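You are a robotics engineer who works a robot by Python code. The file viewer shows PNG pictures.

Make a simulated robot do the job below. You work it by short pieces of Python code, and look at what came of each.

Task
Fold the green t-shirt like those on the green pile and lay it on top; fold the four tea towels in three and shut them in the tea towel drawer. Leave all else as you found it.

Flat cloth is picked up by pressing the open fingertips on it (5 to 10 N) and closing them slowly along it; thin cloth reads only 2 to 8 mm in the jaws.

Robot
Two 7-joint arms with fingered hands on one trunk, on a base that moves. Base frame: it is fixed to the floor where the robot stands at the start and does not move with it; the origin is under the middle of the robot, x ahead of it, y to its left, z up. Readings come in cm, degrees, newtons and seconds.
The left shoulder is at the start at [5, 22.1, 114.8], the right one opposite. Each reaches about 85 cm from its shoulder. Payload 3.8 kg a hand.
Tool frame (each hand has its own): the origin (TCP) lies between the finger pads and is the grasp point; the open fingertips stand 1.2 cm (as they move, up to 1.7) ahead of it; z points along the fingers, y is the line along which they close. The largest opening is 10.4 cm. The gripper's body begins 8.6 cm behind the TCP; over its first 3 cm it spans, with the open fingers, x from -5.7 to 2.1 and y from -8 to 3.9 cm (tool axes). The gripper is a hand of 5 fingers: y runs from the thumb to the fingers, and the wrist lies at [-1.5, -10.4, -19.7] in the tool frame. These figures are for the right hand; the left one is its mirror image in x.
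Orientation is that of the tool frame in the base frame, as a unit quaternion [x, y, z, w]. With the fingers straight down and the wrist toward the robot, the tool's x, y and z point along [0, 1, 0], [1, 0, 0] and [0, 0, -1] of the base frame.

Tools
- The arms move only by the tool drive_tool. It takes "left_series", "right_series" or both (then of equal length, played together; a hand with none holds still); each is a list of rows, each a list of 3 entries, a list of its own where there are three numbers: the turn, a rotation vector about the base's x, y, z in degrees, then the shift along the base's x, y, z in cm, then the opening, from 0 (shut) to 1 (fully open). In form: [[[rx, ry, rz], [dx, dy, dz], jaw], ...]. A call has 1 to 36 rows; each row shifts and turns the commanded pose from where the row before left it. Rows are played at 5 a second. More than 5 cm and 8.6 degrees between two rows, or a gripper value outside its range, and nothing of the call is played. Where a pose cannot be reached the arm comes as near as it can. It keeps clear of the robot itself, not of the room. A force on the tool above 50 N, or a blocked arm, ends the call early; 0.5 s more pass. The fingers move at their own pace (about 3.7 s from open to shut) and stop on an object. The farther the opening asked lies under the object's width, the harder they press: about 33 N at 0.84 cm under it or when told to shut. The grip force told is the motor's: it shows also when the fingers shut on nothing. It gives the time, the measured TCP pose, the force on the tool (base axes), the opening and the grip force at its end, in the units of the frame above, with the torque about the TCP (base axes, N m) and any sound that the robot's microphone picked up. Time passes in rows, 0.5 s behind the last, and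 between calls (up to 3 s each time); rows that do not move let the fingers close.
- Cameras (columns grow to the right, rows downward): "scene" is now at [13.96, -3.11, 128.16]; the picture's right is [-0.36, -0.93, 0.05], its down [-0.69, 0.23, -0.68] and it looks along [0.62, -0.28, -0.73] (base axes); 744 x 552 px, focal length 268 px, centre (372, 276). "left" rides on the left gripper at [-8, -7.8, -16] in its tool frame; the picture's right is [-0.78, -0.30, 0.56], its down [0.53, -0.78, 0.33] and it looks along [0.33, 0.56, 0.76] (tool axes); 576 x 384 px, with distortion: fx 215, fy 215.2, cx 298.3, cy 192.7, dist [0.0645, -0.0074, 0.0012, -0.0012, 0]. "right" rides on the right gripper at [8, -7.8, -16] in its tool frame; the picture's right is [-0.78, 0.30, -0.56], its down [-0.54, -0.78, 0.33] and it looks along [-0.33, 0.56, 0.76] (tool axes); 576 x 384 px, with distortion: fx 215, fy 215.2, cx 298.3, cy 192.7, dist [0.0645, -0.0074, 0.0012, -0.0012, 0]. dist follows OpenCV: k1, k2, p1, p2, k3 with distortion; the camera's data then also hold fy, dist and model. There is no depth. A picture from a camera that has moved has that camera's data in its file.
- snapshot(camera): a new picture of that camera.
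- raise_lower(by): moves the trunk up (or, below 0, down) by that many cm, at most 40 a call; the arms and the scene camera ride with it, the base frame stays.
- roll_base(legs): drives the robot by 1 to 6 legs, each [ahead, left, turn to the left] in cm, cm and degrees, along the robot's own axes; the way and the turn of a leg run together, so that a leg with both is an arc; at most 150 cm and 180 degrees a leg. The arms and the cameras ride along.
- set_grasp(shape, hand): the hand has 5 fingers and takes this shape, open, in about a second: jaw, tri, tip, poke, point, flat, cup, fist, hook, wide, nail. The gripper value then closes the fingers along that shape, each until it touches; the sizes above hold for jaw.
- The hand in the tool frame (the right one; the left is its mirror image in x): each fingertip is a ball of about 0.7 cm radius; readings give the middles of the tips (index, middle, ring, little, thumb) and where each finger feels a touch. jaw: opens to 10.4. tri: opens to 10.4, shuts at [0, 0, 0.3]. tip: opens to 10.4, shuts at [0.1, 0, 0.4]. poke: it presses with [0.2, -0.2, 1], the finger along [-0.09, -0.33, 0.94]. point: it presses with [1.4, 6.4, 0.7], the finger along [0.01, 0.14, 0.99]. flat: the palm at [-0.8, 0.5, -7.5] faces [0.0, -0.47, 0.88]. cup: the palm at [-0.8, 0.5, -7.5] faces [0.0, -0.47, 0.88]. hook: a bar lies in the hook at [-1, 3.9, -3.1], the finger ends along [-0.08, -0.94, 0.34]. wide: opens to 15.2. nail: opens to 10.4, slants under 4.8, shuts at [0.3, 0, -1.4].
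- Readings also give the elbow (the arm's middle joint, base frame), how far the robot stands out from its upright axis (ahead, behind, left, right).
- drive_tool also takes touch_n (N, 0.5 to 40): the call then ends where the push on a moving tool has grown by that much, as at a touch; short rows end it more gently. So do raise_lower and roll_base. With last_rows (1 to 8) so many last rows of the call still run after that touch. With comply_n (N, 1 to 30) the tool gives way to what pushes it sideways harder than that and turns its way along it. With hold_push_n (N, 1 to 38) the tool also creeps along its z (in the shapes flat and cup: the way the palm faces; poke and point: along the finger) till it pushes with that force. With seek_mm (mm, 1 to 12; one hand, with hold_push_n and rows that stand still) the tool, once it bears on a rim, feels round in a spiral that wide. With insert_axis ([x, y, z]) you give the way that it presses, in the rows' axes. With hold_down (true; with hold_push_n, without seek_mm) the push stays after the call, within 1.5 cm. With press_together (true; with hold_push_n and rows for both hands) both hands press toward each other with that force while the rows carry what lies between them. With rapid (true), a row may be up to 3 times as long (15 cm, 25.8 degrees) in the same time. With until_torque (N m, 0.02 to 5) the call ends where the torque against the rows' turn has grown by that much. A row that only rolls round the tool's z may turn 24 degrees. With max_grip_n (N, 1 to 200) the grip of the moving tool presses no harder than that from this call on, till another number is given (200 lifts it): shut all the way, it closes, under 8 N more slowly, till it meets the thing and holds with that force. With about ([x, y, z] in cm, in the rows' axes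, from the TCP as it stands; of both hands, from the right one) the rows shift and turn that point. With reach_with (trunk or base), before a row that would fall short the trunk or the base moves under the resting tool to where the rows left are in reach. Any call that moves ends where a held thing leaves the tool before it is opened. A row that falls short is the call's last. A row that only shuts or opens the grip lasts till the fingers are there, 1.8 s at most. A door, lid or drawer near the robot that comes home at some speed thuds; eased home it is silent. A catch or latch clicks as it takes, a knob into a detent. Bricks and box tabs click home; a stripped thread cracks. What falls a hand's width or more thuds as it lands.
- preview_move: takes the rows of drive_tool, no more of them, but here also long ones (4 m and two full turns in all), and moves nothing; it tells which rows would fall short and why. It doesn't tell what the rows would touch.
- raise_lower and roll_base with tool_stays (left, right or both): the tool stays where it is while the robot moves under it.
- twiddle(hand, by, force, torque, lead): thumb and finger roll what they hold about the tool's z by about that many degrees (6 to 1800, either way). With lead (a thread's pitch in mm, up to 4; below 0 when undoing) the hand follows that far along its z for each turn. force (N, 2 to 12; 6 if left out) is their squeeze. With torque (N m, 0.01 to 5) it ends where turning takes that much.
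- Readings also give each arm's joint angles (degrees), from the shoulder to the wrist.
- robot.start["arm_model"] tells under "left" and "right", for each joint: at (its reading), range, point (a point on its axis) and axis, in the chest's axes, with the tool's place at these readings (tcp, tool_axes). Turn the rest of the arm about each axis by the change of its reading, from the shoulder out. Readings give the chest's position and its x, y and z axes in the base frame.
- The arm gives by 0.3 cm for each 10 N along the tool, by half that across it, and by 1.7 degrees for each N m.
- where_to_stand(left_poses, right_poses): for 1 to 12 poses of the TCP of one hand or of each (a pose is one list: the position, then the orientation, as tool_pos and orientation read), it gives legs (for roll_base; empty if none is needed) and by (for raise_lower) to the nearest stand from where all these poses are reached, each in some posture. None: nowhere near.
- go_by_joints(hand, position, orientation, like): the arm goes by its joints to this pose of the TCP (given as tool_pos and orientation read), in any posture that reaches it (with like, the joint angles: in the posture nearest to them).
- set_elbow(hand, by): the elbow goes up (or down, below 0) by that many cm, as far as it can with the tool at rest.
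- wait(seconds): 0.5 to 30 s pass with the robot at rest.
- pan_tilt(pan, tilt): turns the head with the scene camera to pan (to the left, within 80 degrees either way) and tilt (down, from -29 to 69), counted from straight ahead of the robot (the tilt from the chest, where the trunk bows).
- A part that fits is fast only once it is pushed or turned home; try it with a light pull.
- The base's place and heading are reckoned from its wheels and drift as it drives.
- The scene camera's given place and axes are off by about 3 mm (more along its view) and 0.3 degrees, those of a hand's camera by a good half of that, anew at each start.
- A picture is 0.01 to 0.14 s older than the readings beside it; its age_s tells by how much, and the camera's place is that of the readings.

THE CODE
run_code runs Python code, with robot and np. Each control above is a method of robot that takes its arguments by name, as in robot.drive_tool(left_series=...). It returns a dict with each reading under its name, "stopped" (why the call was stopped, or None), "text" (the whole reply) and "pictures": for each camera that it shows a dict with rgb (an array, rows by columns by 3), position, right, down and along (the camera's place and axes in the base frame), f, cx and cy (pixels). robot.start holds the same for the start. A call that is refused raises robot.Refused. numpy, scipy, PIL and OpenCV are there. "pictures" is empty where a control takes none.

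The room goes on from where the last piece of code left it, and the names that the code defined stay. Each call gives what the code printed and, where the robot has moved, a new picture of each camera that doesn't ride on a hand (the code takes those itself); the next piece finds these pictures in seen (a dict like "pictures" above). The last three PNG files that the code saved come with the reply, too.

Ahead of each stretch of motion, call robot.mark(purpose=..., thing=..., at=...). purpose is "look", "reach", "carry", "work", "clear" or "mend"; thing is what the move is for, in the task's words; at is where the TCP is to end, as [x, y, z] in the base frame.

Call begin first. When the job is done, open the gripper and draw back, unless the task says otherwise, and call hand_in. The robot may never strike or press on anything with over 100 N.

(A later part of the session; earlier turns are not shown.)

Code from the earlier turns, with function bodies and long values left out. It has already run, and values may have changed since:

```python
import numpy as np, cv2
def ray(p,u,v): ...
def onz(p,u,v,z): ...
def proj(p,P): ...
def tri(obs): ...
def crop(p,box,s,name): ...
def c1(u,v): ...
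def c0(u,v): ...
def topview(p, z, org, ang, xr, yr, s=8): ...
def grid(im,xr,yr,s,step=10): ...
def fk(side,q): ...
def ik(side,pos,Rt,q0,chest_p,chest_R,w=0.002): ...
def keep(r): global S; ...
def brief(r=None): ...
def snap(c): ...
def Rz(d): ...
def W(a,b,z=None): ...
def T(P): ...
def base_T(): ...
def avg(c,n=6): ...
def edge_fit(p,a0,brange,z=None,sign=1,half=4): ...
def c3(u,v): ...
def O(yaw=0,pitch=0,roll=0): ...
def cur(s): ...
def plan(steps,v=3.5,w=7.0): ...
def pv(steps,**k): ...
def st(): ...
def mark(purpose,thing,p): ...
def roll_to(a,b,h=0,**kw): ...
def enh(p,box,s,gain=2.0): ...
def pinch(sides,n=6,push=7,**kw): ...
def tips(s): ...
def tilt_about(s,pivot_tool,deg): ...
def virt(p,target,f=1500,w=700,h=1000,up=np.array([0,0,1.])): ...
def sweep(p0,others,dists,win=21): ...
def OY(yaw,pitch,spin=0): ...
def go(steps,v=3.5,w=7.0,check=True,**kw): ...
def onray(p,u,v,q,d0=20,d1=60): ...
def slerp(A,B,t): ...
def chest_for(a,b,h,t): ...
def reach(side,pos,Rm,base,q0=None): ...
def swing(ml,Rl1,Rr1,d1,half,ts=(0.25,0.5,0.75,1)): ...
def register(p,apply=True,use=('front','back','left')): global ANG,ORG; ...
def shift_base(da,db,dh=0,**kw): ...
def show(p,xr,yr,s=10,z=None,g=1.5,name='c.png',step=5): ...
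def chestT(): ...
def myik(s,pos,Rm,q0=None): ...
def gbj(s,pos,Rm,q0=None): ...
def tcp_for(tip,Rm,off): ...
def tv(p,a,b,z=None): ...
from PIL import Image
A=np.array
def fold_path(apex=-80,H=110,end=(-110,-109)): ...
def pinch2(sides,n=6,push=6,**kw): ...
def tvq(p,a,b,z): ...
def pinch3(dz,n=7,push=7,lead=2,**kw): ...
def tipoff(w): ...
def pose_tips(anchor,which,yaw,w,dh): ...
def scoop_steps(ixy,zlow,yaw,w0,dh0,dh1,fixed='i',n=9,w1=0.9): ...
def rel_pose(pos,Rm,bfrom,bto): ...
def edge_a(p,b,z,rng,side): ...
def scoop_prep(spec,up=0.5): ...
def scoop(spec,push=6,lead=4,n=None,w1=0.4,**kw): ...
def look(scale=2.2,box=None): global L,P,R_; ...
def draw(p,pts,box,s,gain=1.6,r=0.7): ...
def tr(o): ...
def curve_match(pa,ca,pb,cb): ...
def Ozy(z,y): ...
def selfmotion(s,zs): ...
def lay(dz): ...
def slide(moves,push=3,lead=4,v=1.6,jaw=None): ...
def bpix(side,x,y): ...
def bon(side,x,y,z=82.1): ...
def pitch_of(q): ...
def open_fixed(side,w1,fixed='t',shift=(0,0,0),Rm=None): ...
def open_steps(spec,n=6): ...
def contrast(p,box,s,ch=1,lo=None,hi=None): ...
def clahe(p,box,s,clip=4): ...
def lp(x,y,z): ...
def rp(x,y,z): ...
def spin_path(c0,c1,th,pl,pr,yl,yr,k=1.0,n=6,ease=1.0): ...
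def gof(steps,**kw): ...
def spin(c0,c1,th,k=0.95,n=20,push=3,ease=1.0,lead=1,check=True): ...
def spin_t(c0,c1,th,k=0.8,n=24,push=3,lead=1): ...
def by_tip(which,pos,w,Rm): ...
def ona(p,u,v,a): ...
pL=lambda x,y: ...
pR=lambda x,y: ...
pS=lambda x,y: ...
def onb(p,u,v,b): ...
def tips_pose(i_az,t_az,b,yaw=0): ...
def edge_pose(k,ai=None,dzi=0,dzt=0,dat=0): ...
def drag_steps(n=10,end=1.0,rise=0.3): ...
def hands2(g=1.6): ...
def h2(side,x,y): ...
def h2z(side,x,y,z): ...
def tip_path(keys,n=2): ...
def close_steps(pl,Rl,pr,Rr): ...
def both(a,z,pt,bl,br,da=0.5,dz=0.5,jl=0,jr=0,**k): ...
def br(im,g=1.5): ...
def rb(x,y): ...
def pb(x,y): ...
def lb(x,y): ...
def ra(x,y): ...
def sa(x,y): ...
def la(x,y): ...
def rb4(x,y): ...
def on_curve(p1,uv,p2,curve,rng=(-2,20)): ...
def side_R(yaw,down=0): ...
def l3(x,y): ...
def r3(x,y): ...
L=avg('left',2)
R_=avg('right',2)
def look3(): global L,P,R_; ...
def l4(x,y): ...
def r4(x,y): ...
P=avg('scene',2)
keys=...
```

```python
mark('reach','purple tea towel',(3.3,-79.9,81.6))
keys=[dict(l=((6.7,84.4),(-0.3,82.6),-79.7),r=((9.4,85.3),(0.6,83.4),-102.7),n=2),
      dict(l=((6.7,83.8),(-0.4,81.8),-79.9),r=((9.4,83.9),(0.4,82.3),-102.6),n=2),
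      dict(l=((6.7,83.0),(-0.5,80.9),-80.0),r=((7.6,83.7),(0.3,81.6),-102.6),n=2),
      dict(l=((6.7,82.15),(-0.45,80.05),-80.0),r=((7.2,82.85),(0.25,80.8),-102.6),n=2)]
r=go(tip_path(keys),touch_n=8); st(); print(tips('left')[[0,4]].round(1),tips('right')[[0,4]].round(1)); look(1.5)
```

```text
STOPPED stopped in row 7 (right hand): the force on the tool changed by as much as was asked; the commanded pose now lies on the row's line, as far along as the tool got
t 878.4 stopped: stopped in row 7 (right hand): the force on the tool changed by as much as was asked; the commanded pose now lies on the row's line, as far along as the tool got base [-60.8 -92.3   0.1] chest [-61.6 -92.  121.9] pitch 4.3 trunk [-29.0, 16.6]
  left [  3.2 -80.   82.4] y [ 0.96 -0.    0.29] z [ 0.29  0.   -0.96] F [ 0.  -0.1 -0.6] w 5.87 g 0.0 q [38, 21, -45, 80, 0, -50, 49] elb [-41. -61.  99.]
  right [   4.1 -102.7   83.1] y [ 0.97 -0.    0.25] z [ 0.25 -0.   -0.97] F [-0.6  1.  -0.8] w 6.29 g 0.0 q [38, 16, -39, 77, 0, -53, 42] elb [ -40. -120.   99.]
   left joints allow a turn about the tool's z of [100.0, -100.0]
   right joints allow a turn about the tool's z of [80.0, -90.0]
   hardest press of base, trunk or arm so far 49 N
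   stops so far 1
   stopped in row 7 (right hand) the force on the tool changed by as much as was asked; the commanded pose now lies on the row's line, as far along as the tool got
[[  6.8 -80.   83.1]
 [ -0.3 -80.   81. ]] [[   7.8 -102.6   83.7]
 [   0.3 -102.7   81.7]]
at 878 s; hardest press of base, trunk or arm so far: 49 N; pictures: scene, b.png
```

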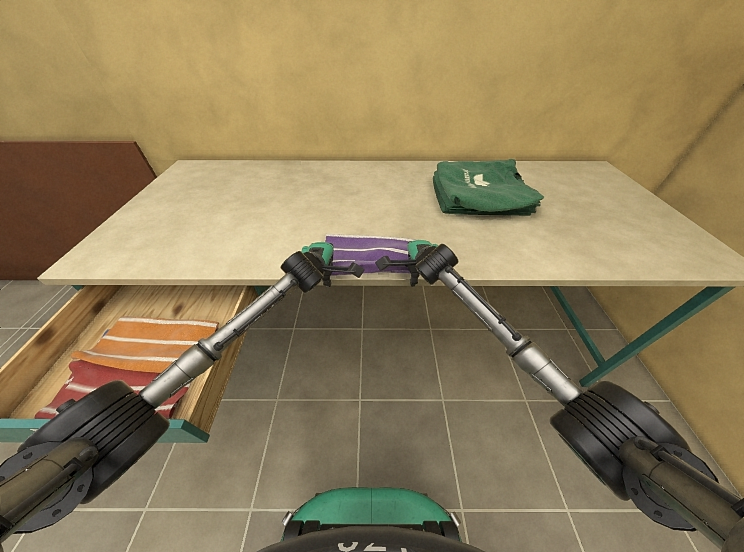

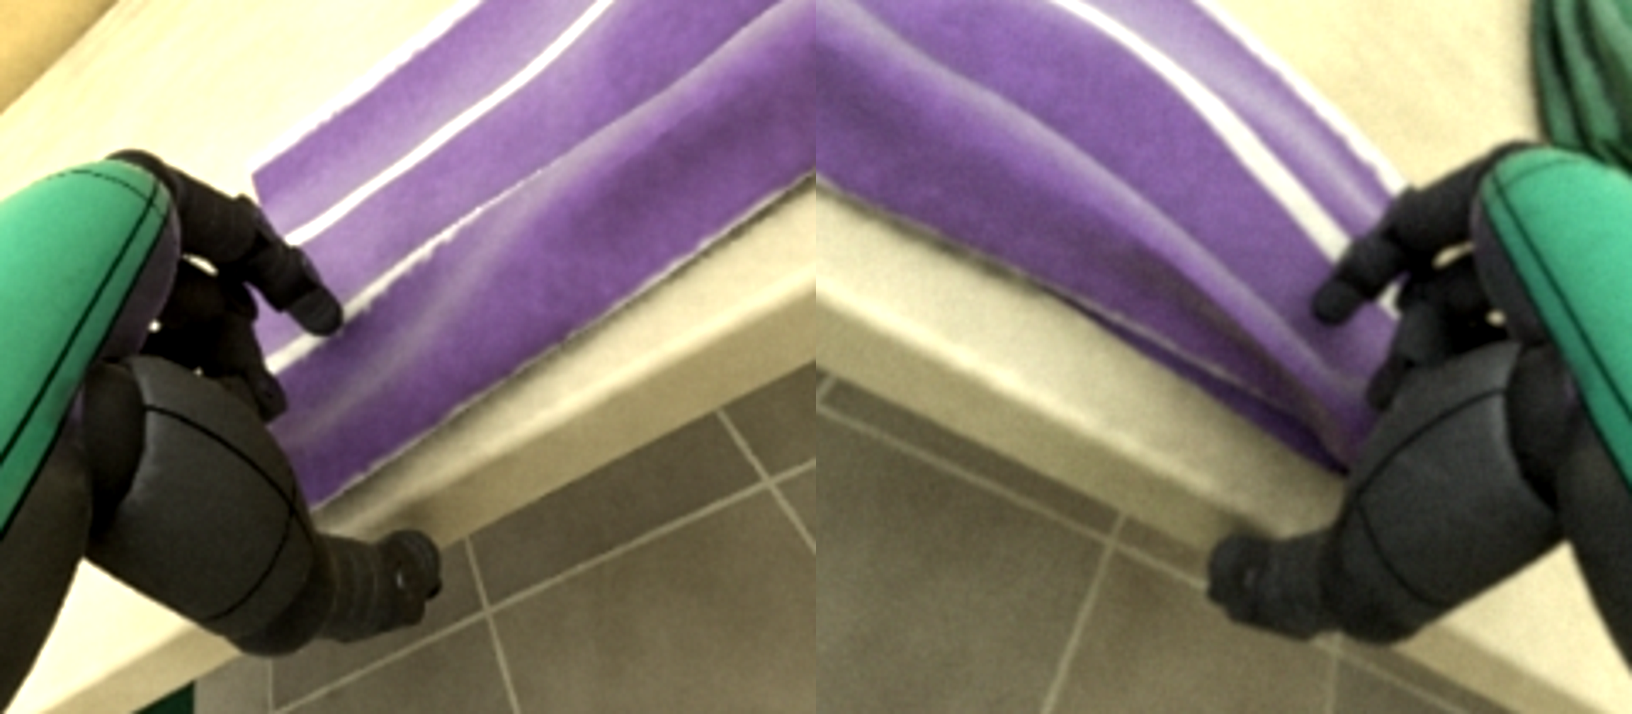

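```python
keys=[dict(l=((6.7,82.1),(-0.5,80.0),-80.0),r=((7.4,82.8),(0.1,80.8),-102.6),n=3)]
r=go(tip_path(keys)); st(); print(tips('left')[[0,4]].round(1),tips('right')[[0,4]].round(1)); look(1.5)
```

```text
t 879.6 stopped: None base [-60.9 -92.3   0.1] chest [-61.7 -92.  121.9] pitch 4.2 trunk [-29.0, 16.6]
  left [  2.9 -80.1  81.6] y [ 0.95 -0.    0.31] z [ 0.31  0.   -0.95] F [-0.5  0.3  1.7] w 5.89 g 0.1 q [37, 21, -45, 79, -2, -49, 50] elb [-41. -61.  99.]
  right [   3.6 -102.6   82.3] y [ 0.96 -0.    0.29] z [ 0.29  0.   -0.96] F [-0.9  1.   2.8] w 6.16 g 0.1 q [36, 16, -39, 78, -3, -50, 44] elb [ -41. -120.   98.]
   left joints allow a turn about the tool's z of [100.0, -90.0]
   right joints allow a turn about the tool's z of [90.0, -100.0]
   hardest press of base, trunk or arm so far 49 N
   stops so far 1
[[  6.6 -80.1  82.3]
 [ -0.5 -80.1  80.1]] [[   7.2 -102.6   83.1]
 [   0.1 -102.6   80.9]]
at 880 s; hardest press of base, trunk or arm so far: 49 N; pictures: scene, b.png
```

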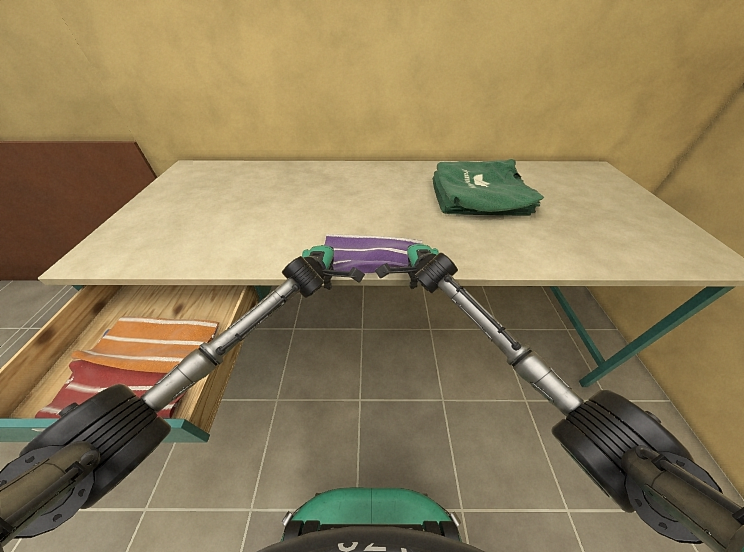

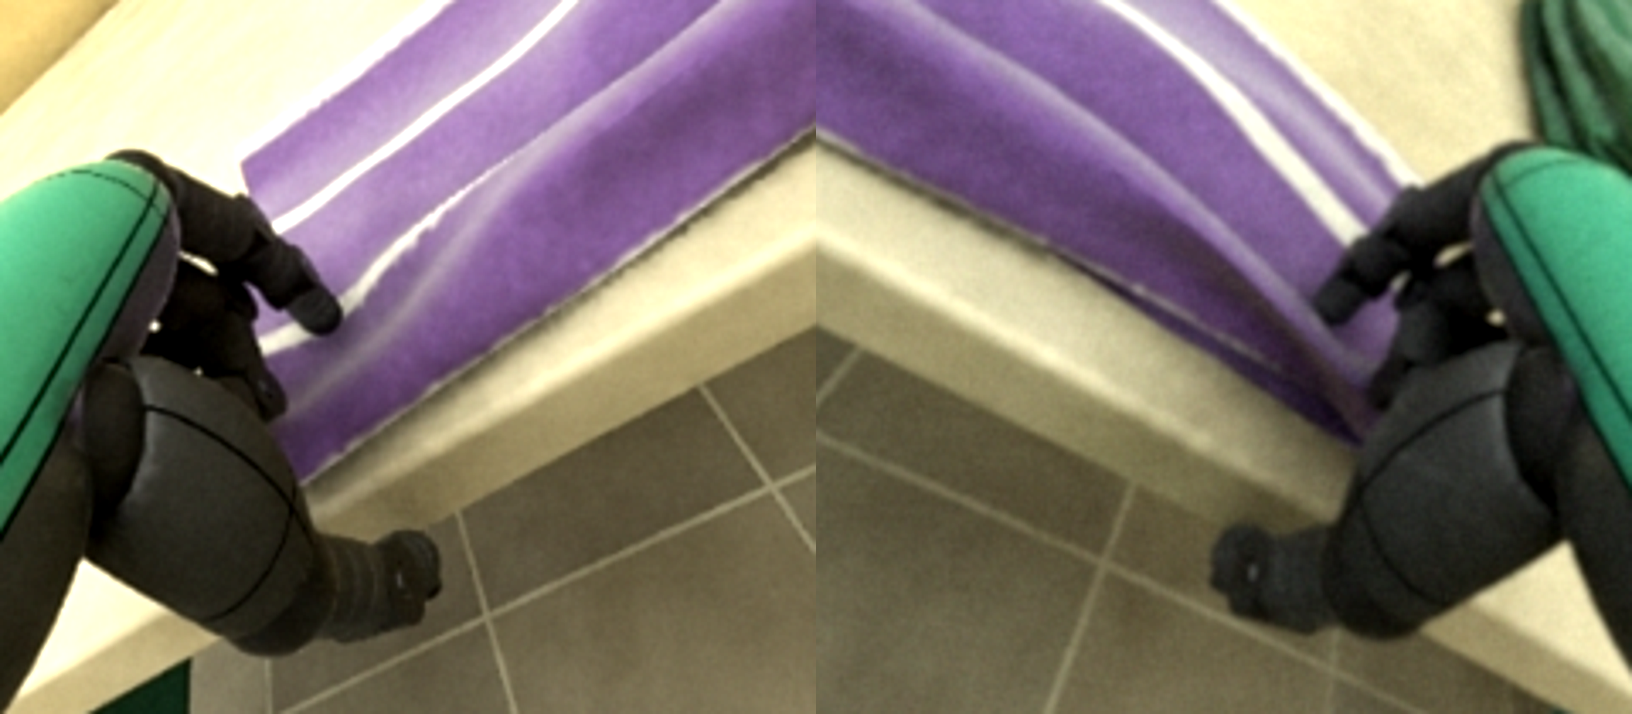

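```python
E={'l':dict(ae=0.65,zt=80.95,ai=6.6,b=-80.0),'r':dict(ae=1.3,zt=81.75,ai=7.3,b=-102.6)}
mark('reach','purple tea towel',(0.2,-80,82))
r=go(drag_steps(n=11)); st(); print(tips('left')[[0,4]].round(1),tips('right')[[0,4]].round(1)); look(1.5)
```

```text
t 882.4 stopped: None base [-60.8 -92.3   0.1] chest [-61.8 -92.  122. ] pitch 4.2 trunk [-29.0, 16.6]
  left [  0.4 -80.   81.5] y [ 0.74 -0.    0.67] z [ 0.67 -0.   -0.74] F [1.6 0.6 4.3] w 1.82 g 10.1 q [19, 19, -37, 84, -54, -32, 83] elb [-48. -62.  95.]
  right [   1.1 -102.5   82.2] y [0.74 0.   0.67] z [ 0.67  0.   -0.74] F [-1.2  1.5  3.6] w 1.78 g 5.0 q [17, 13, -32, 83, -54, -30, 75] elb [ -49. -119.   94.]
   right_touch [None, None, None, None, [0.07, -0.39, 0.57]]
   left joints allow a turn about the tool's z of [320.0, -70.0]
   right joints allow a turn about the tool's z of [60.0, -330.0]
   hardest press of base, trunk or arm so far 49 N
   stops so far 1
[[  1.7 -80.   82.4]
 [  0.  -80.1  81.1]] [[   2.5 -102.3   83.1]
 [   0.6 -102.5   81.3]]
at 883 s; hardest press of base, trunk or arm so far: 49 N; pictures: scene, b.png
```

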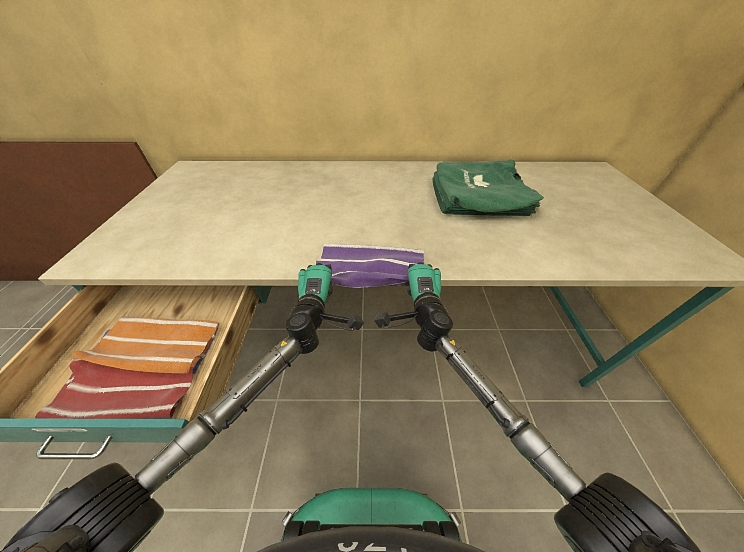

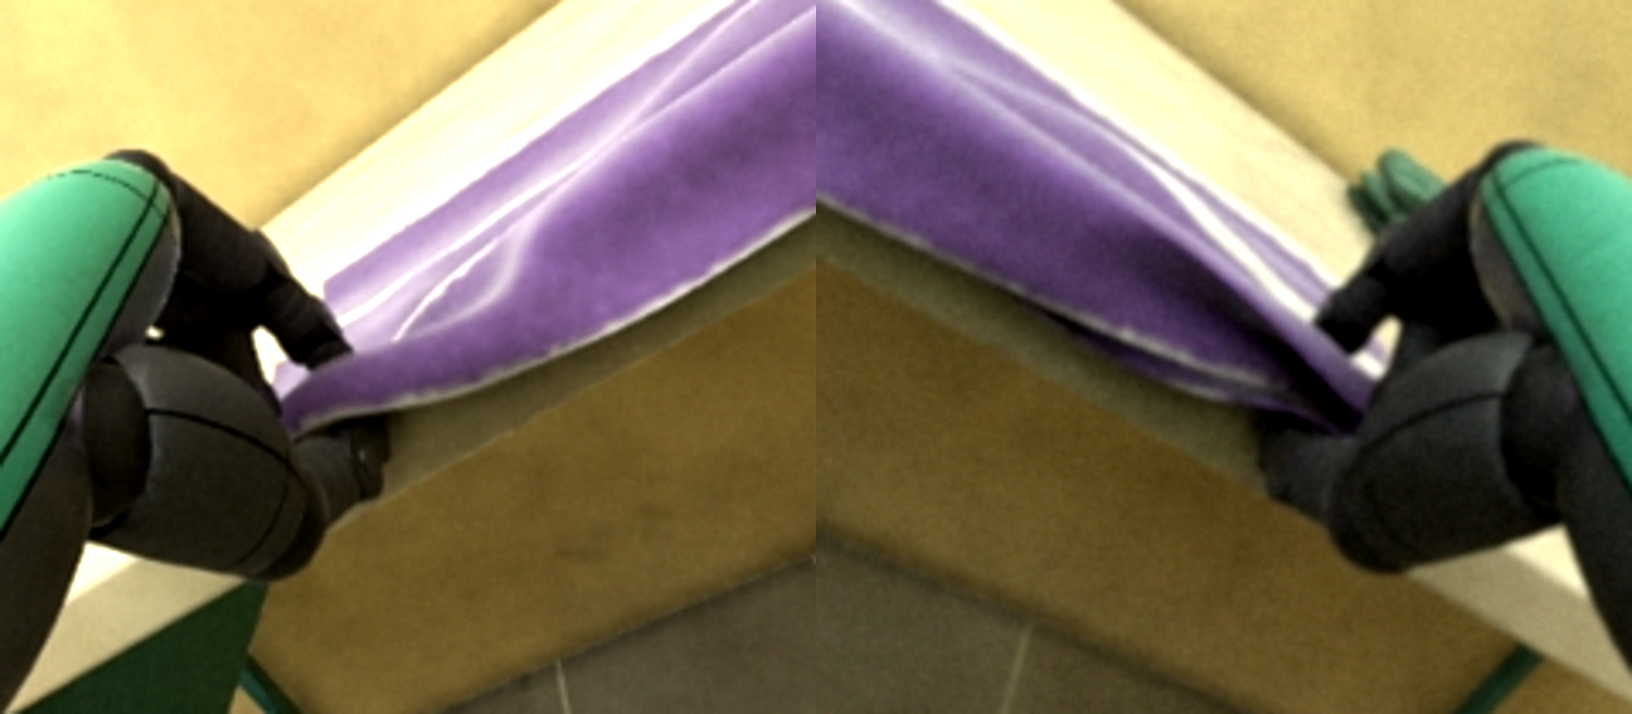

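```python
pl,Rl=cur('left');pr,Rr=cur('right')
pl=pl+[-0.3,0,-0.1]; pr=pr+[-0.3,0,-0.1]
r=go([dict(l=(pl,Rl,1.5/10.4),r=(pr,Rr,1.5/10.4),n=1)]+close_steps(pl,Rl,pr,Rr)[1:]); st()
if not r['stopped']:
    mark('carry','purple tea towel',(1,-80,86.5))
    r=go([dict(l=(A([0.8,-79.9,86.5]),OY(0,38),0),r=(A([1.5,-102.8,87.2]),OY(0,38),0))],v=1.5); st()
look(1.5)
```

```text
t 885.2 stopped: None base [-60.9 -92.3   0.1] chest [-61.8 -92.  121.9] pitch 4.2 trunk [-29.0, 16.6]
  left [ -0.3 -80.   81.9] y [ 0.74 -0.    0.67] z [ 0.67 -0.01 -0.74] F [-0.5 -0.6  3.1] w 0.95 g 23.2 q [17, 20, -37, 86, -53, -33, 82] elb [-49. -62.  95.]
  right [   0.4 -102.5   82.8] y [0.74 0.   0.67] z [ 0.67  0.   -0.74] F [-1.   1.9  5.4] w 1.08 g 21.2 q [16, 14, -32, 86, -53, -31, 75] elb [ -49. -120.   94.]
   left_mean force [-0.42, 0.02, 2.87]
   right_mean force [-0.55, 1.11, 4.01]
   left joints allow a turn about the tool's z of [320.0, -70.0]
   right joints allow a turn about the tool's z of [60.0, -330.0]
   hardest press of base, trunk or arm so far 49 N
   stops so far 1
STOPPED stopped in row 4 (left hand): the force on the tool passed its limit at 83 N (the readings are from after the stop); the commanded pose is now the measured one
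t 886.8 stopped: stopped in row 4 (left hand): the force on the tool passed its limit at 83 N (the readings are from after the stop); the commanded pose is now the measured one base [-60.9 -92.3   0.1] chest [-61.6 -92.  121.9] pitch 4.3 trunk [-29.0, 16.6]
  left [  0.9 -79.9  85.8] y [0.79 0.   0.62] z [ 0.62  0.   -0.79] F [ 1.9 -0.6 -4.4] w 0.57 g 32.5 q [23, 23, -39, 92, -34, -40, 67] elb [-47. -60.  96.]
  right [   1.6 -102.9   86.6] y [0.79 0.   0.61] z [ 0.61 -0.   -0.79] F [-1.4  1.1 -0.6] w 0.55 g 28.4 q [21, 18, -34, 92, -33, -39, 60] elb [ -47. -121.   95.]
   left joints allow a turn about the tool's z of [330.0, -80.0]
   right joints allow a turn about the tool's z of [60.0, -90.0]
   hardest press of base, trunk or arm so far 49 N
   stops so far 2, the hardest at 83 N
   stopped in row 4 (left hand) the force on the tool passed its limit at 83 N (the readings are from after the stop); the commanded pose is now the measured one
at 887 s; hardest force stop 83 N; hardest press of base, trunk or arm so far: 49 N; pictures: scene, b.png
```

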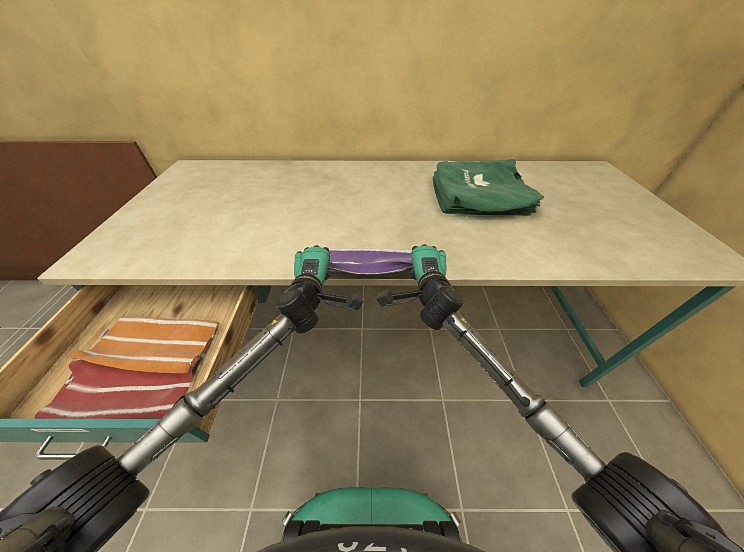

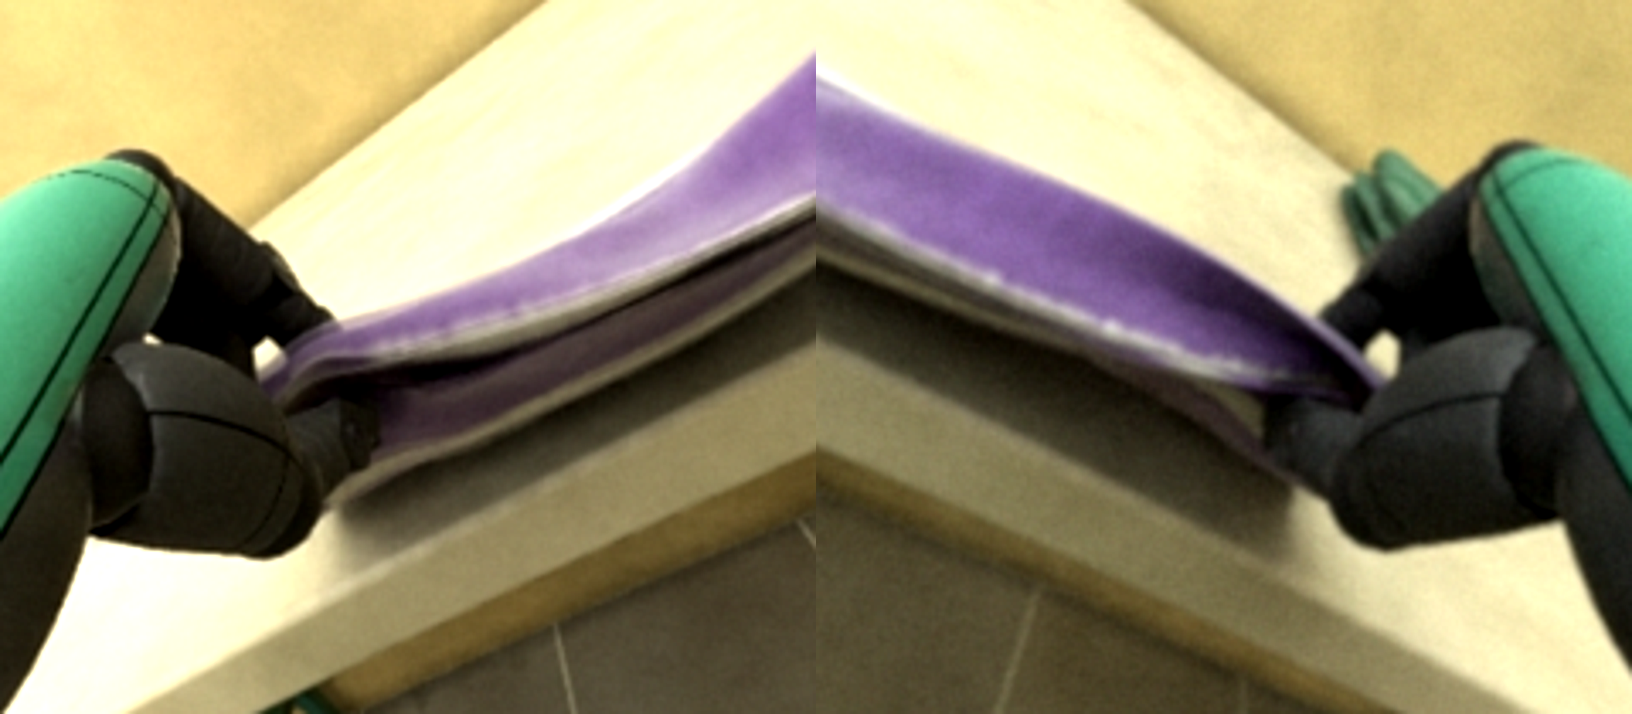

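```python
print(r['text'][:1500])
r=keep(robot.wait(seconds=0.5)); st(); print(tips('left').round(1)); print(S['left_ft_torque'])
```

```text
time_s: 886.8
left_tool_pos: [59.1, -89.42, 85.84]
left_orientation: [0.691, 0.645, 0.223, 0.237]
left_contact_force: [1.9, -0.7, -4.4]
left_ft_torque: [0.0, -0.08, -0.04]
left_width: 0.57
left_grip_force: 32.5
left_shape: tip
left_fingertips: [[-0.15, 1.16, 0.38], [0.83, -0.34, -5.84], [2.55, -0.38, -6.55], [3.7, -0.51, -7.06], [0.0, 0.03, 0.01]]
left_joint angles: [22.6, 22.6, -38.7, 91.9, -34.0, -40.0, 66.7]
left_elbow: [12.79, -66.5, 96.01]
right_tool_pos: [58.11, -112.43, 86.65]
right_orientation: [0.692, 0.645, 0.22, 0.237]
right_contact_force: [-1.3, 1.2, -0.6]
right_ft_torque: [-0.04, -0.14, -0.19]
right_width: 0.55
right_grip_force: 28.4
right_shape: tip
right_fingertips: [[0.14, 1.12, 0.45], [-0.81, -0.2, -5.92], [-2.33, -0.39, -6.49], [-3.61, -0.55, -6.96], [0.1, -0.33, 0.07]]
right_joint angles: [21.2, 18.0, -34.2, 91.6, -33.0, -39.0, 60.0]
right_elbow: [8.4, -127.49, 95.3]
left joints allow a turn about the tool's z of: [330.0, -80.0]
right joints allow a turn about the tool's z of: [60.0, -90.0]
trunk travel left (down, up): [-29.0, 16.6]
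robot x, y, heading: [-3.42, -97.43, -4.0]
stands out: [64.0, 33.0, 40.0, 37.0]
chest position: [-4.16, -97.01, 121.86]
chest axes: [[0.9949, -0.0674, -0.0745], [0.0675, 0.9977, 0.0], [0.0743, -0.005, 0.9972]]
head pan, tilt: [0.1, 42.1]
hardest press of base, trunk or arm so far: 49 N
stops so far: 2, the hardest at 83 N
stopped in row 4 (left hand): the force on the tool passed its limit at 83 N (the readings are from after t
t 888.9 stopped: None base [-60.9 -92.3   0.1] chest [-61.6 -92.  121.9] pitch 4.3 trunk [-29.0, 16.6]
  left [  0.9 -79.9  86. ] y [0.79 0.   0.62] z [ 0.62  0.   -0.79] F [ 0.1  0.  -0.5] w 0.67 g 32.9 q [22, 23, -39, 92, -34, -40, 67] elb [-47. -60.  96.]
  right [   1.6 -102.9   86.6] y [0.79 0.   0.61] z [ 0.61 -0.   -0.79] F [-1.4  1.3 -0.9] w 0.55 g 27.8 q [21, 18, -34, 92, -33, -39, 60] elb [ -47. -121.   95.]
   left_mean force [-0.02, 0.02, -0.56]
   right_mean force [-1.29, 1.44, -0.88]
   hardest press of base, trunk or arm so far 49 N
   stops so far 2, the hardest at 83 N
[[  2.  -80.   86.4]
 [ -3.  -79.   90.5]
 [ -3.5 -77.3  90.9]
 [ -3.9 -76.2  91.3]
 [  0.9 -79.9  86. ]]
[-0.01, -0.06, -0.05]
at 889 s; hardest press of base, trunk or arm so far: 49 N; pictures: scene
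```

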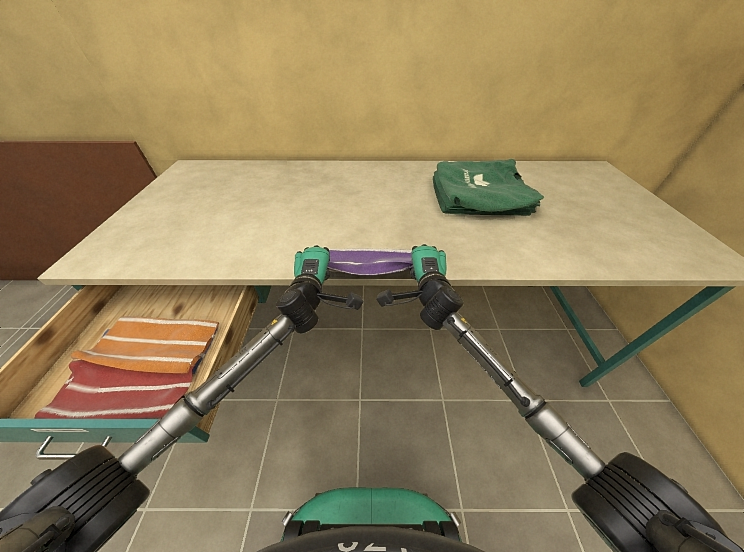

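```python
pl,Rl=cur('left');pr,Rr=cur('right')
mark('carry','purple tea towel',(-1,-80,93))
r=go([dict(l=(pl,Rl,0),r=(pr,Rr,0),n=2),dict(l=(A([0.5,-80,89]),OY(0,36),0),r=(A([1.2,-102.8,89.6]),OY(0,36),0),v=1.0)],max_grip_n=18); st(); look(1.5)
```

```text
t 890.7 stopped: None base [-60.9 -92.3   0.1] chest [-61.7 -92.  121.9] pitch 4.3 trunk [-29.0, 16.6]
  left [  0.5 -80.   88.9] y [0.81 0.   0.59] z [ 0.59  0.   -0.81] F [ 0.  -0.2 -1. ] w 0.49 g 18.7 q [24, 25, -39, 98, -25, -46, 60] elb [-46. -59.  97.]
  right [   1.2 -102.8   89.6] y [0.81 0.   0.59] z [ 0.59  0.   -0.81] F [-1.2  1.  -1.1] w 0.29 g 18.3 q [23, 20, -34, 97, -26, -45, 54] elb [ -46. -122.   96.]
   left joints allow a turn about the tool's z of [70.0, -90.0]
   right joints allow a turn about the tool's z of [60.0, -70.0]
   hardest press of base, trunk or arm so far 49 N
   stops so far 2, the hardest at 83 N
at 891 s; hardest press of base, trunk or arm so far: 49 N; pictures: scene, b.png
```

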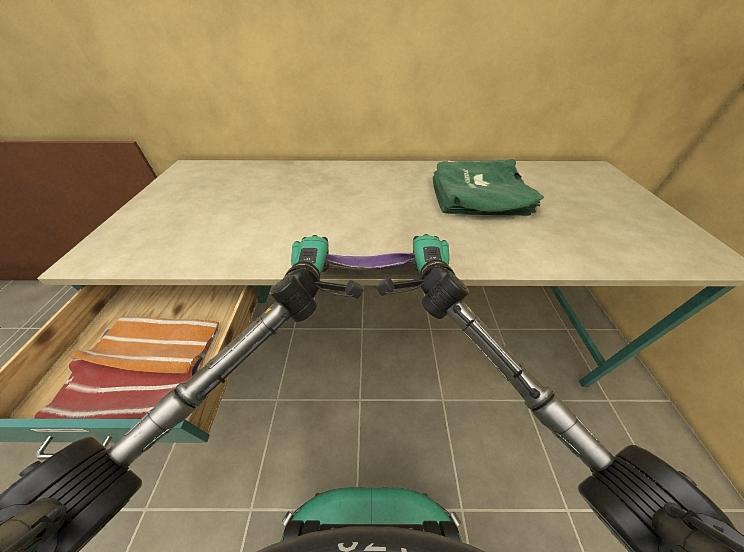

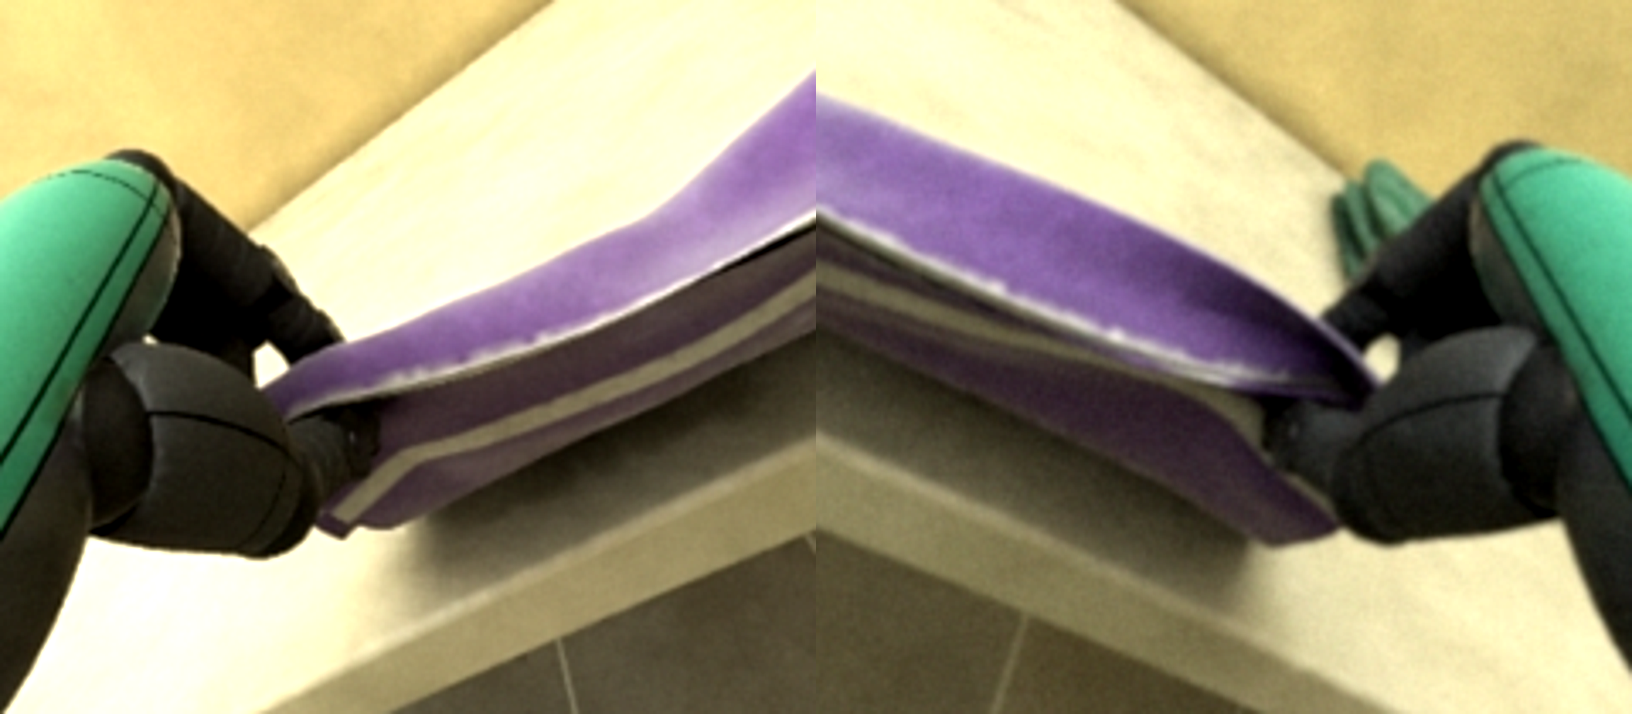

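```python
mark('carry','purple tea towel',(-6,-19.8,97))
r=go([dict(l=(A([1.5,-80.2,94]),OY(0,33),0),r=(A([2.2,-103.2,94]),OY(0,33),0)),
      dict(l=(A([1.0,-80.5,98]),OY(0,28),0),r=(A([1.6,-103.6,97.6]),OY(0,28),0))],v=1.6); st()
if not r['stopped']:
    r=roll_to(-68.8,-31.6,0); look(1.5); register(P,use=('back','left')); st(); hands2(1.5); Image.fromarray(enh(P,(270,160,480,300),6,1.5)).save('a.png')
```

```text
t 892.9 stopped: None base [-60.9 -92.3   0.1] chest [-61.7 -92.  121.9] pitch 4.3 trunk [-29.0, 16.6]
  left [  1.  -80.5  98. ] y [0.88 0.   0.47] z [ 0.47 -0.01 -0.88] F [ 0.   0.  -0.6] w 0.5 g 17.7 q [37, 26, -38, 104, -2, -64, 46] elb [-41. -59. 100.]
  right [   1.5 -103.6   97.6] y [0.88 0.   0.47] z [ 0.47  0.   -0.88] F [-1.   0.9 -1.2] w 0.29 g 17.3 q [34, 22, -33, 103, -4, -63, 41] elb [ -42. -124.   99.]
   left joints allow a turn about the tool's z of [210.0, -170.0]
   right joints allow a turn about the tool's z of [170.0, -210.0]
   hardest press of base, trunk or arm so far 49 N
   stops so far 2, the hardest at 83 N
reg [-1.39 -0.72] deg 0.13 {'l': (12, 0.0), 'b': (49, -0.0)}
t 897.0 stopped: None base [-68.3 -30.4   0.4] chest [-69.  -31.  121.9] pitch 4.2 trunk [-29.0, 16.6]
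  left [ -6.4 -19.6  98. ] y [ 0.88 -0.    0.47] z [ 0.47 -0.01 -0.88] F [-0.1 -0.  -0.8] w 0.5 g 18.2 q [37, 26, -38, 104, -2, -64, 46] elb [-49.   2. 100.]
  right [ -5.9 -42.6  97.5] y [ 0.88 -0.    0.47] z [ 0.47 -0.   -0.88] F [-1.2  1.2 -0.9] w 0.29 g 17.8 q [34, 22, -33, 103, -4, -63, 41] elb [-49. -62.  99.]
   hardest press of base, trunk or arm so far 49 N
   stops so far 2, the hardest at 83 N
at 897 s; hardest press of base, trunk or arm so far: 49 N; pictures: scene, b.png, a.png
```

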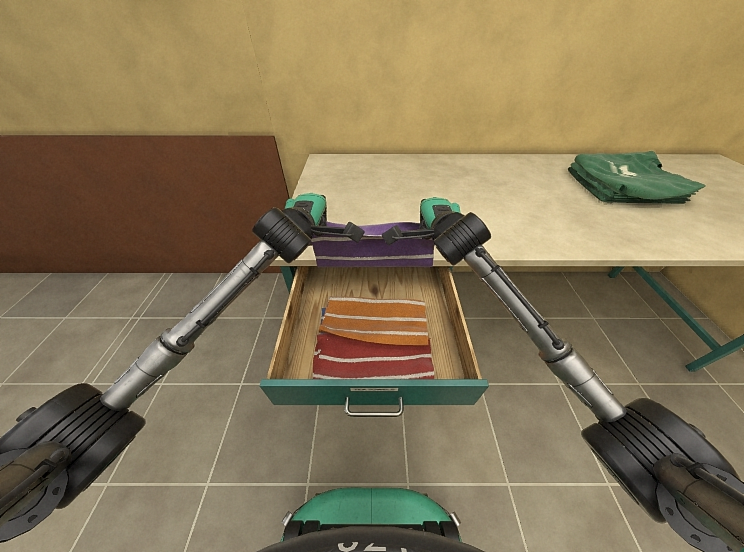

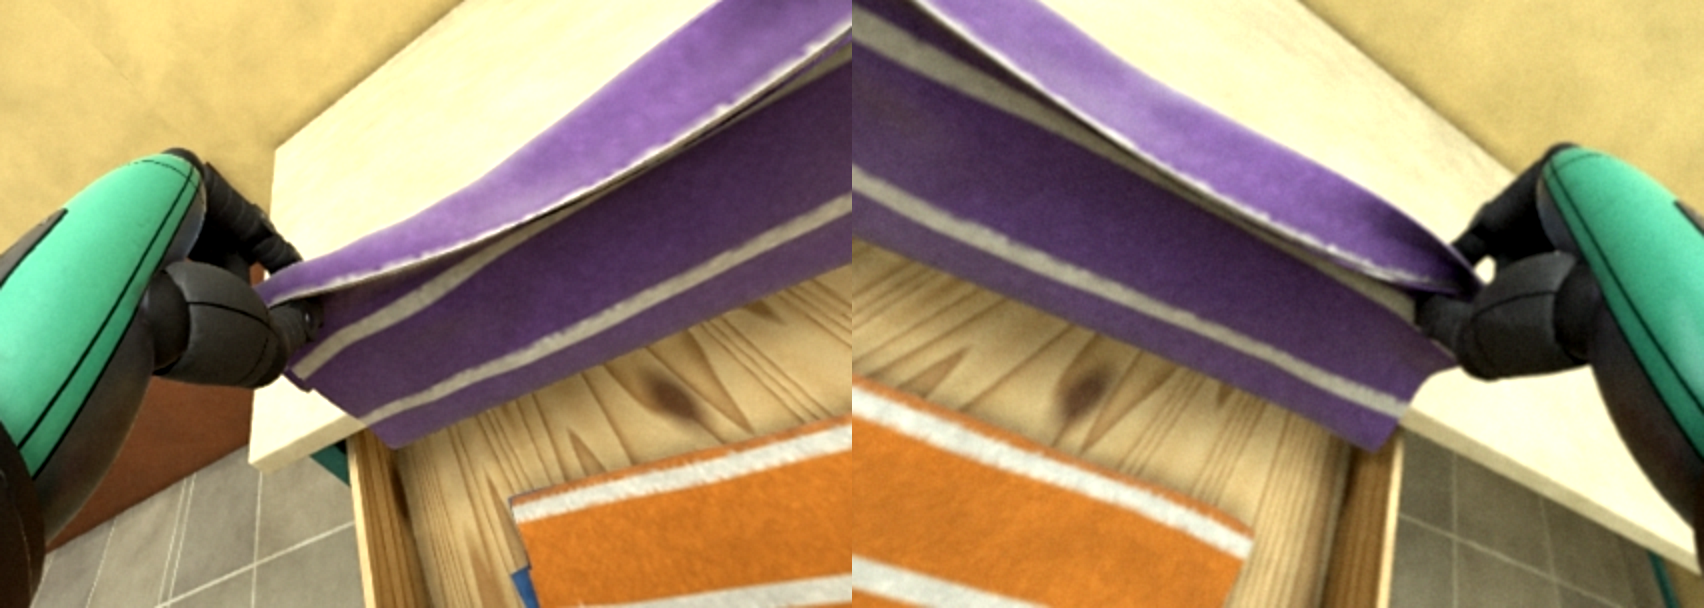

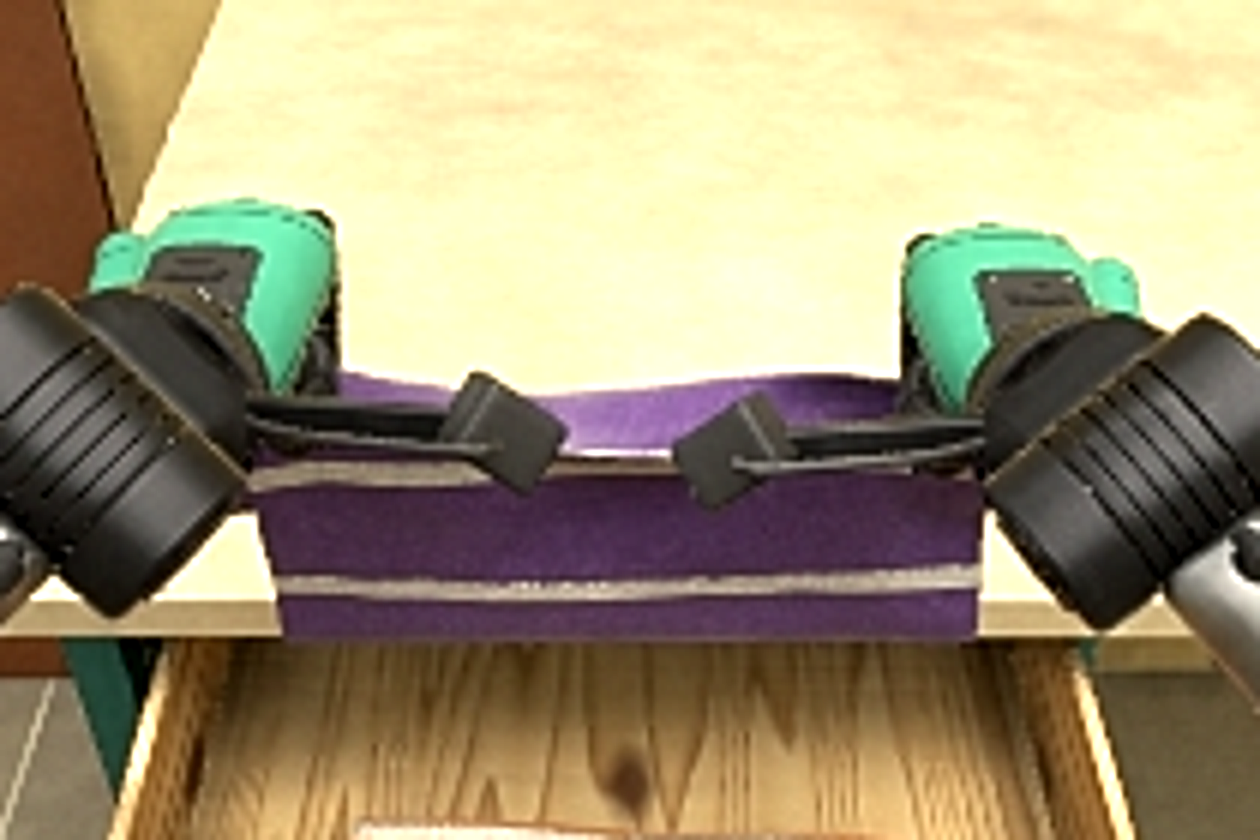

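```python
print(tr([(P,270+284/6,160+640/6),h2('l',395,448)]), tr([(P,270+975/6,160+638/6),h2('r',1377,453)]))
print('table edge',h2z('l',250,461,81.5),h2z('r',1690,543,81.5),h2z('r',1420,412,81.5))
print('panel',[T(onz(P,u,v,78.0)).round(1) for u,v in ((262,380),(487,380))])
show(P,(-36,20),(-60,0),14,z=70.5,g=1.1)
q=S['left_joint angles']
for p,pt in (((-30.5,81.5),0),((-25.5,76.5),-18),((-20.5,73.5),-35)): print(reach('left',A([p[0],-20,p[1]]),OY(0,pt),(-68.3,-30.4,0,6),q))
```

```text
(array([ -5.2, -16.1,  84.8]), 0.0) (array([ -5.6, -47. ,  85.7]), 0.3)
table edge [ 1.1 -0.5 81.5] [  3.1 -90.4  81.5] [  2.1 -53.1  81.5]
panel [array([-33.1,  -7.2,  78. ]), array([-33. , -55.5,  78. ])]
([10, 37, -44, 128, 0, -81, 55], np.float64(0.0), [-60.0, 8.0, 97.0], [-41.0, -19.0, 101.0])
([23, 26, -41, 103, 19, -85, 43], np.float64(0.0), [-54.0, 3.0, 96.0], [-29.0, -19.0, 98.0])
([37, 11, -36, 69, 26, -89, 28], np.float64(0.0), [-47.0, -4.0, 98.0], [-18.0, -19.0, 96.0])
at 897 s; hardest press of base, trunk or arm so far: 49 N; pictures: c.png
```

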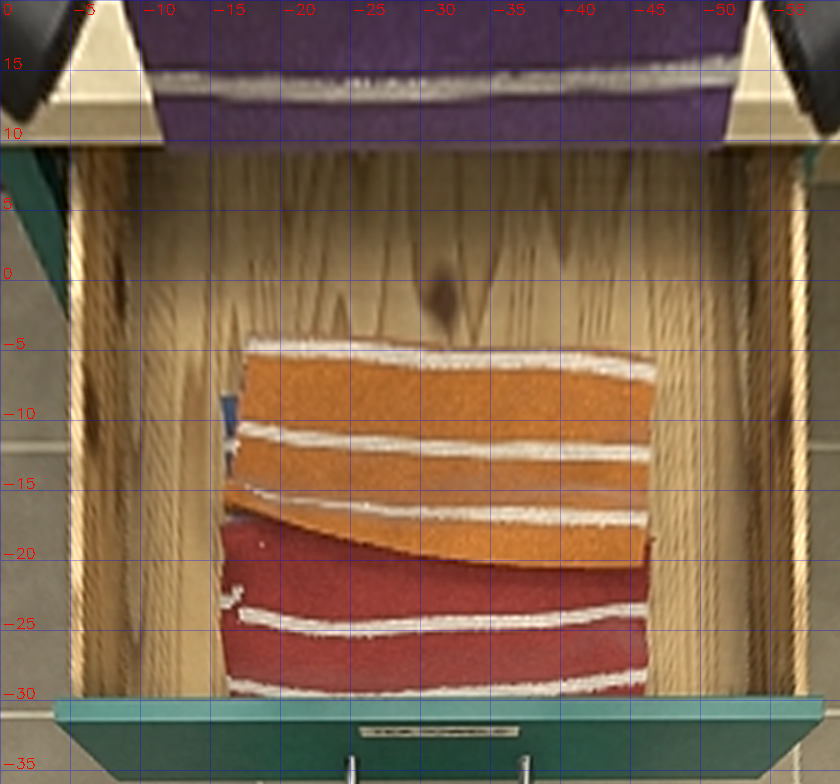

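```python
BL,BR=-19.6,-42.9
mark('carry','purple tea towel',(-19.6,BL,74.8))
path=[both(-16,94.5,16,BL,BR,dz=-0.6),both(-25,88.5,3,BL,BR,dz=-0.7),both(-29.3,85,0,BL,BR,dz=-0.7)]
r=go(path,v=2.0); st(); look(1.5); hands2(1.4)
```

```text
t 900.6 stopped: None base [-68.2 -30.5   0.4] chest [-69.  -30.9 121.8] pitch 4.3 trunk [-29.0, 16.6]
  left [-29.3 -19.5  85. ] y [ 1.  0. -0.] z [-0. -0. -1.] F [-0.3 -0.7 -0.2] w 0.52 g 18.0 q [12, 36, -40, 130, 5, -85, 51] elb [-60.   7.  97.]
  right [-28.8 -42.9  84.3] y [ 1. -0.  0.] z [ 0.  0. -1.] F [-0.9  1.9 -0.7] w 0.29 g 17.8 q [6, 32, -34, 129, 2, -83, 46] elb [-62. -67.  96.]
   left joints allow a turn about the tool's z of [240.0, -70.0]
   right joints allow a turn about the tool's z of [70.0, -240.0]
   hardest press of base, trunk or arm so far 49 N
   stops so far 2, the hardest at 83 N
at 901 s; hardest press of base, trunk or arm so far: 49 N; pictures: scene, b.png
```

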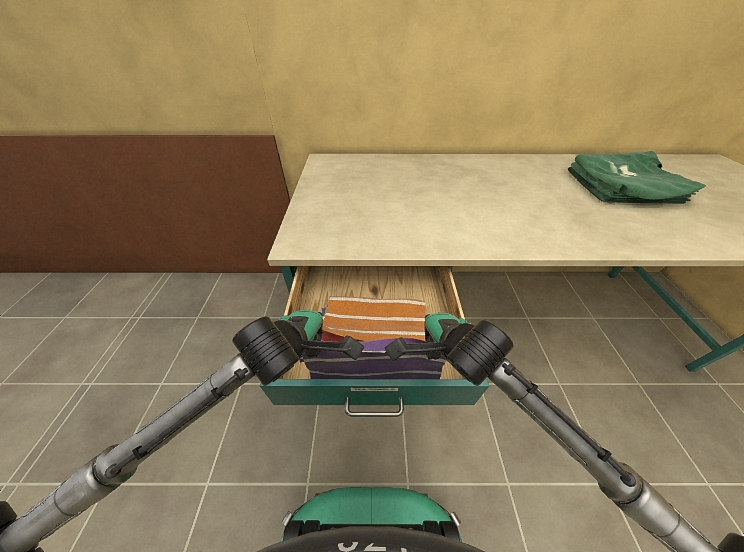

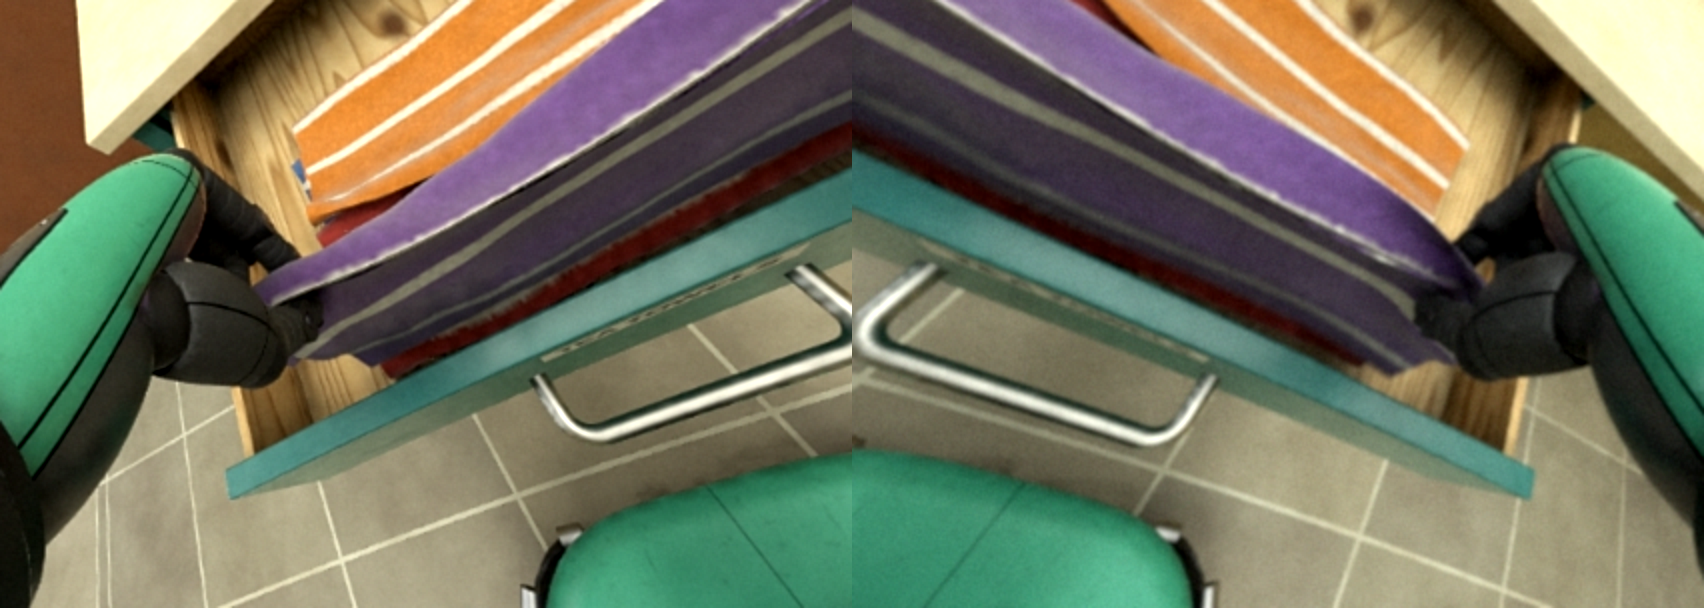

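```python
path=[both(-31.2,82.5,-4,BL,BR,dz=-0.7),both(-30.2,80.8,-9,BL,BR,dz=-0.6),both(-25,77.3,-21,BL,BR,da=0.1,dz=-0.2),both(-20.0,74.9,-34,BL,BR,da=-0.5,dz=0.3)]
r=go(path,v=1.4); st(); look(1.5); hands2(1.5)
```

```text
t 905.4 stopped: None base [-68.2 -30.5   0.4] chest [-69.1 -30.9 121.9] pitch 4.2 trunk [-29.0, 16.6]
  left [-20.  -19.6  74.9] y [ 0.83 -0.01 -0.56] z [-0.56  0.   -0.83] F [-0.5 -1.2 -0.1] w 0.53 g 17.3 q [39, 14, -40, 70, 30, -88, 29] elb [-47.  -3.  99.]
  right [-20.6 -42.8  75.3] y [ 0.83  0.01 -0.56] z [-0.56  0.   -0.83] F [-1.1  2.1 -0.8] w 0.29 g 17.8 q [35, 13, -33, 73, 25, -91, 26] elb [-48. -58.  98.]
   left joints allow a turn about the tool's z of [70.0, -70.0]
   right joints allow a turn about the tool's z of [70.0, -70.0]
   hardest press of base, trunk or arm so far 49 N
   stops so far 2, the hardest at 83 N
at 905 s; hardest press of base, trunk or arm so far: 49 N; pictures: scene, b.png
```

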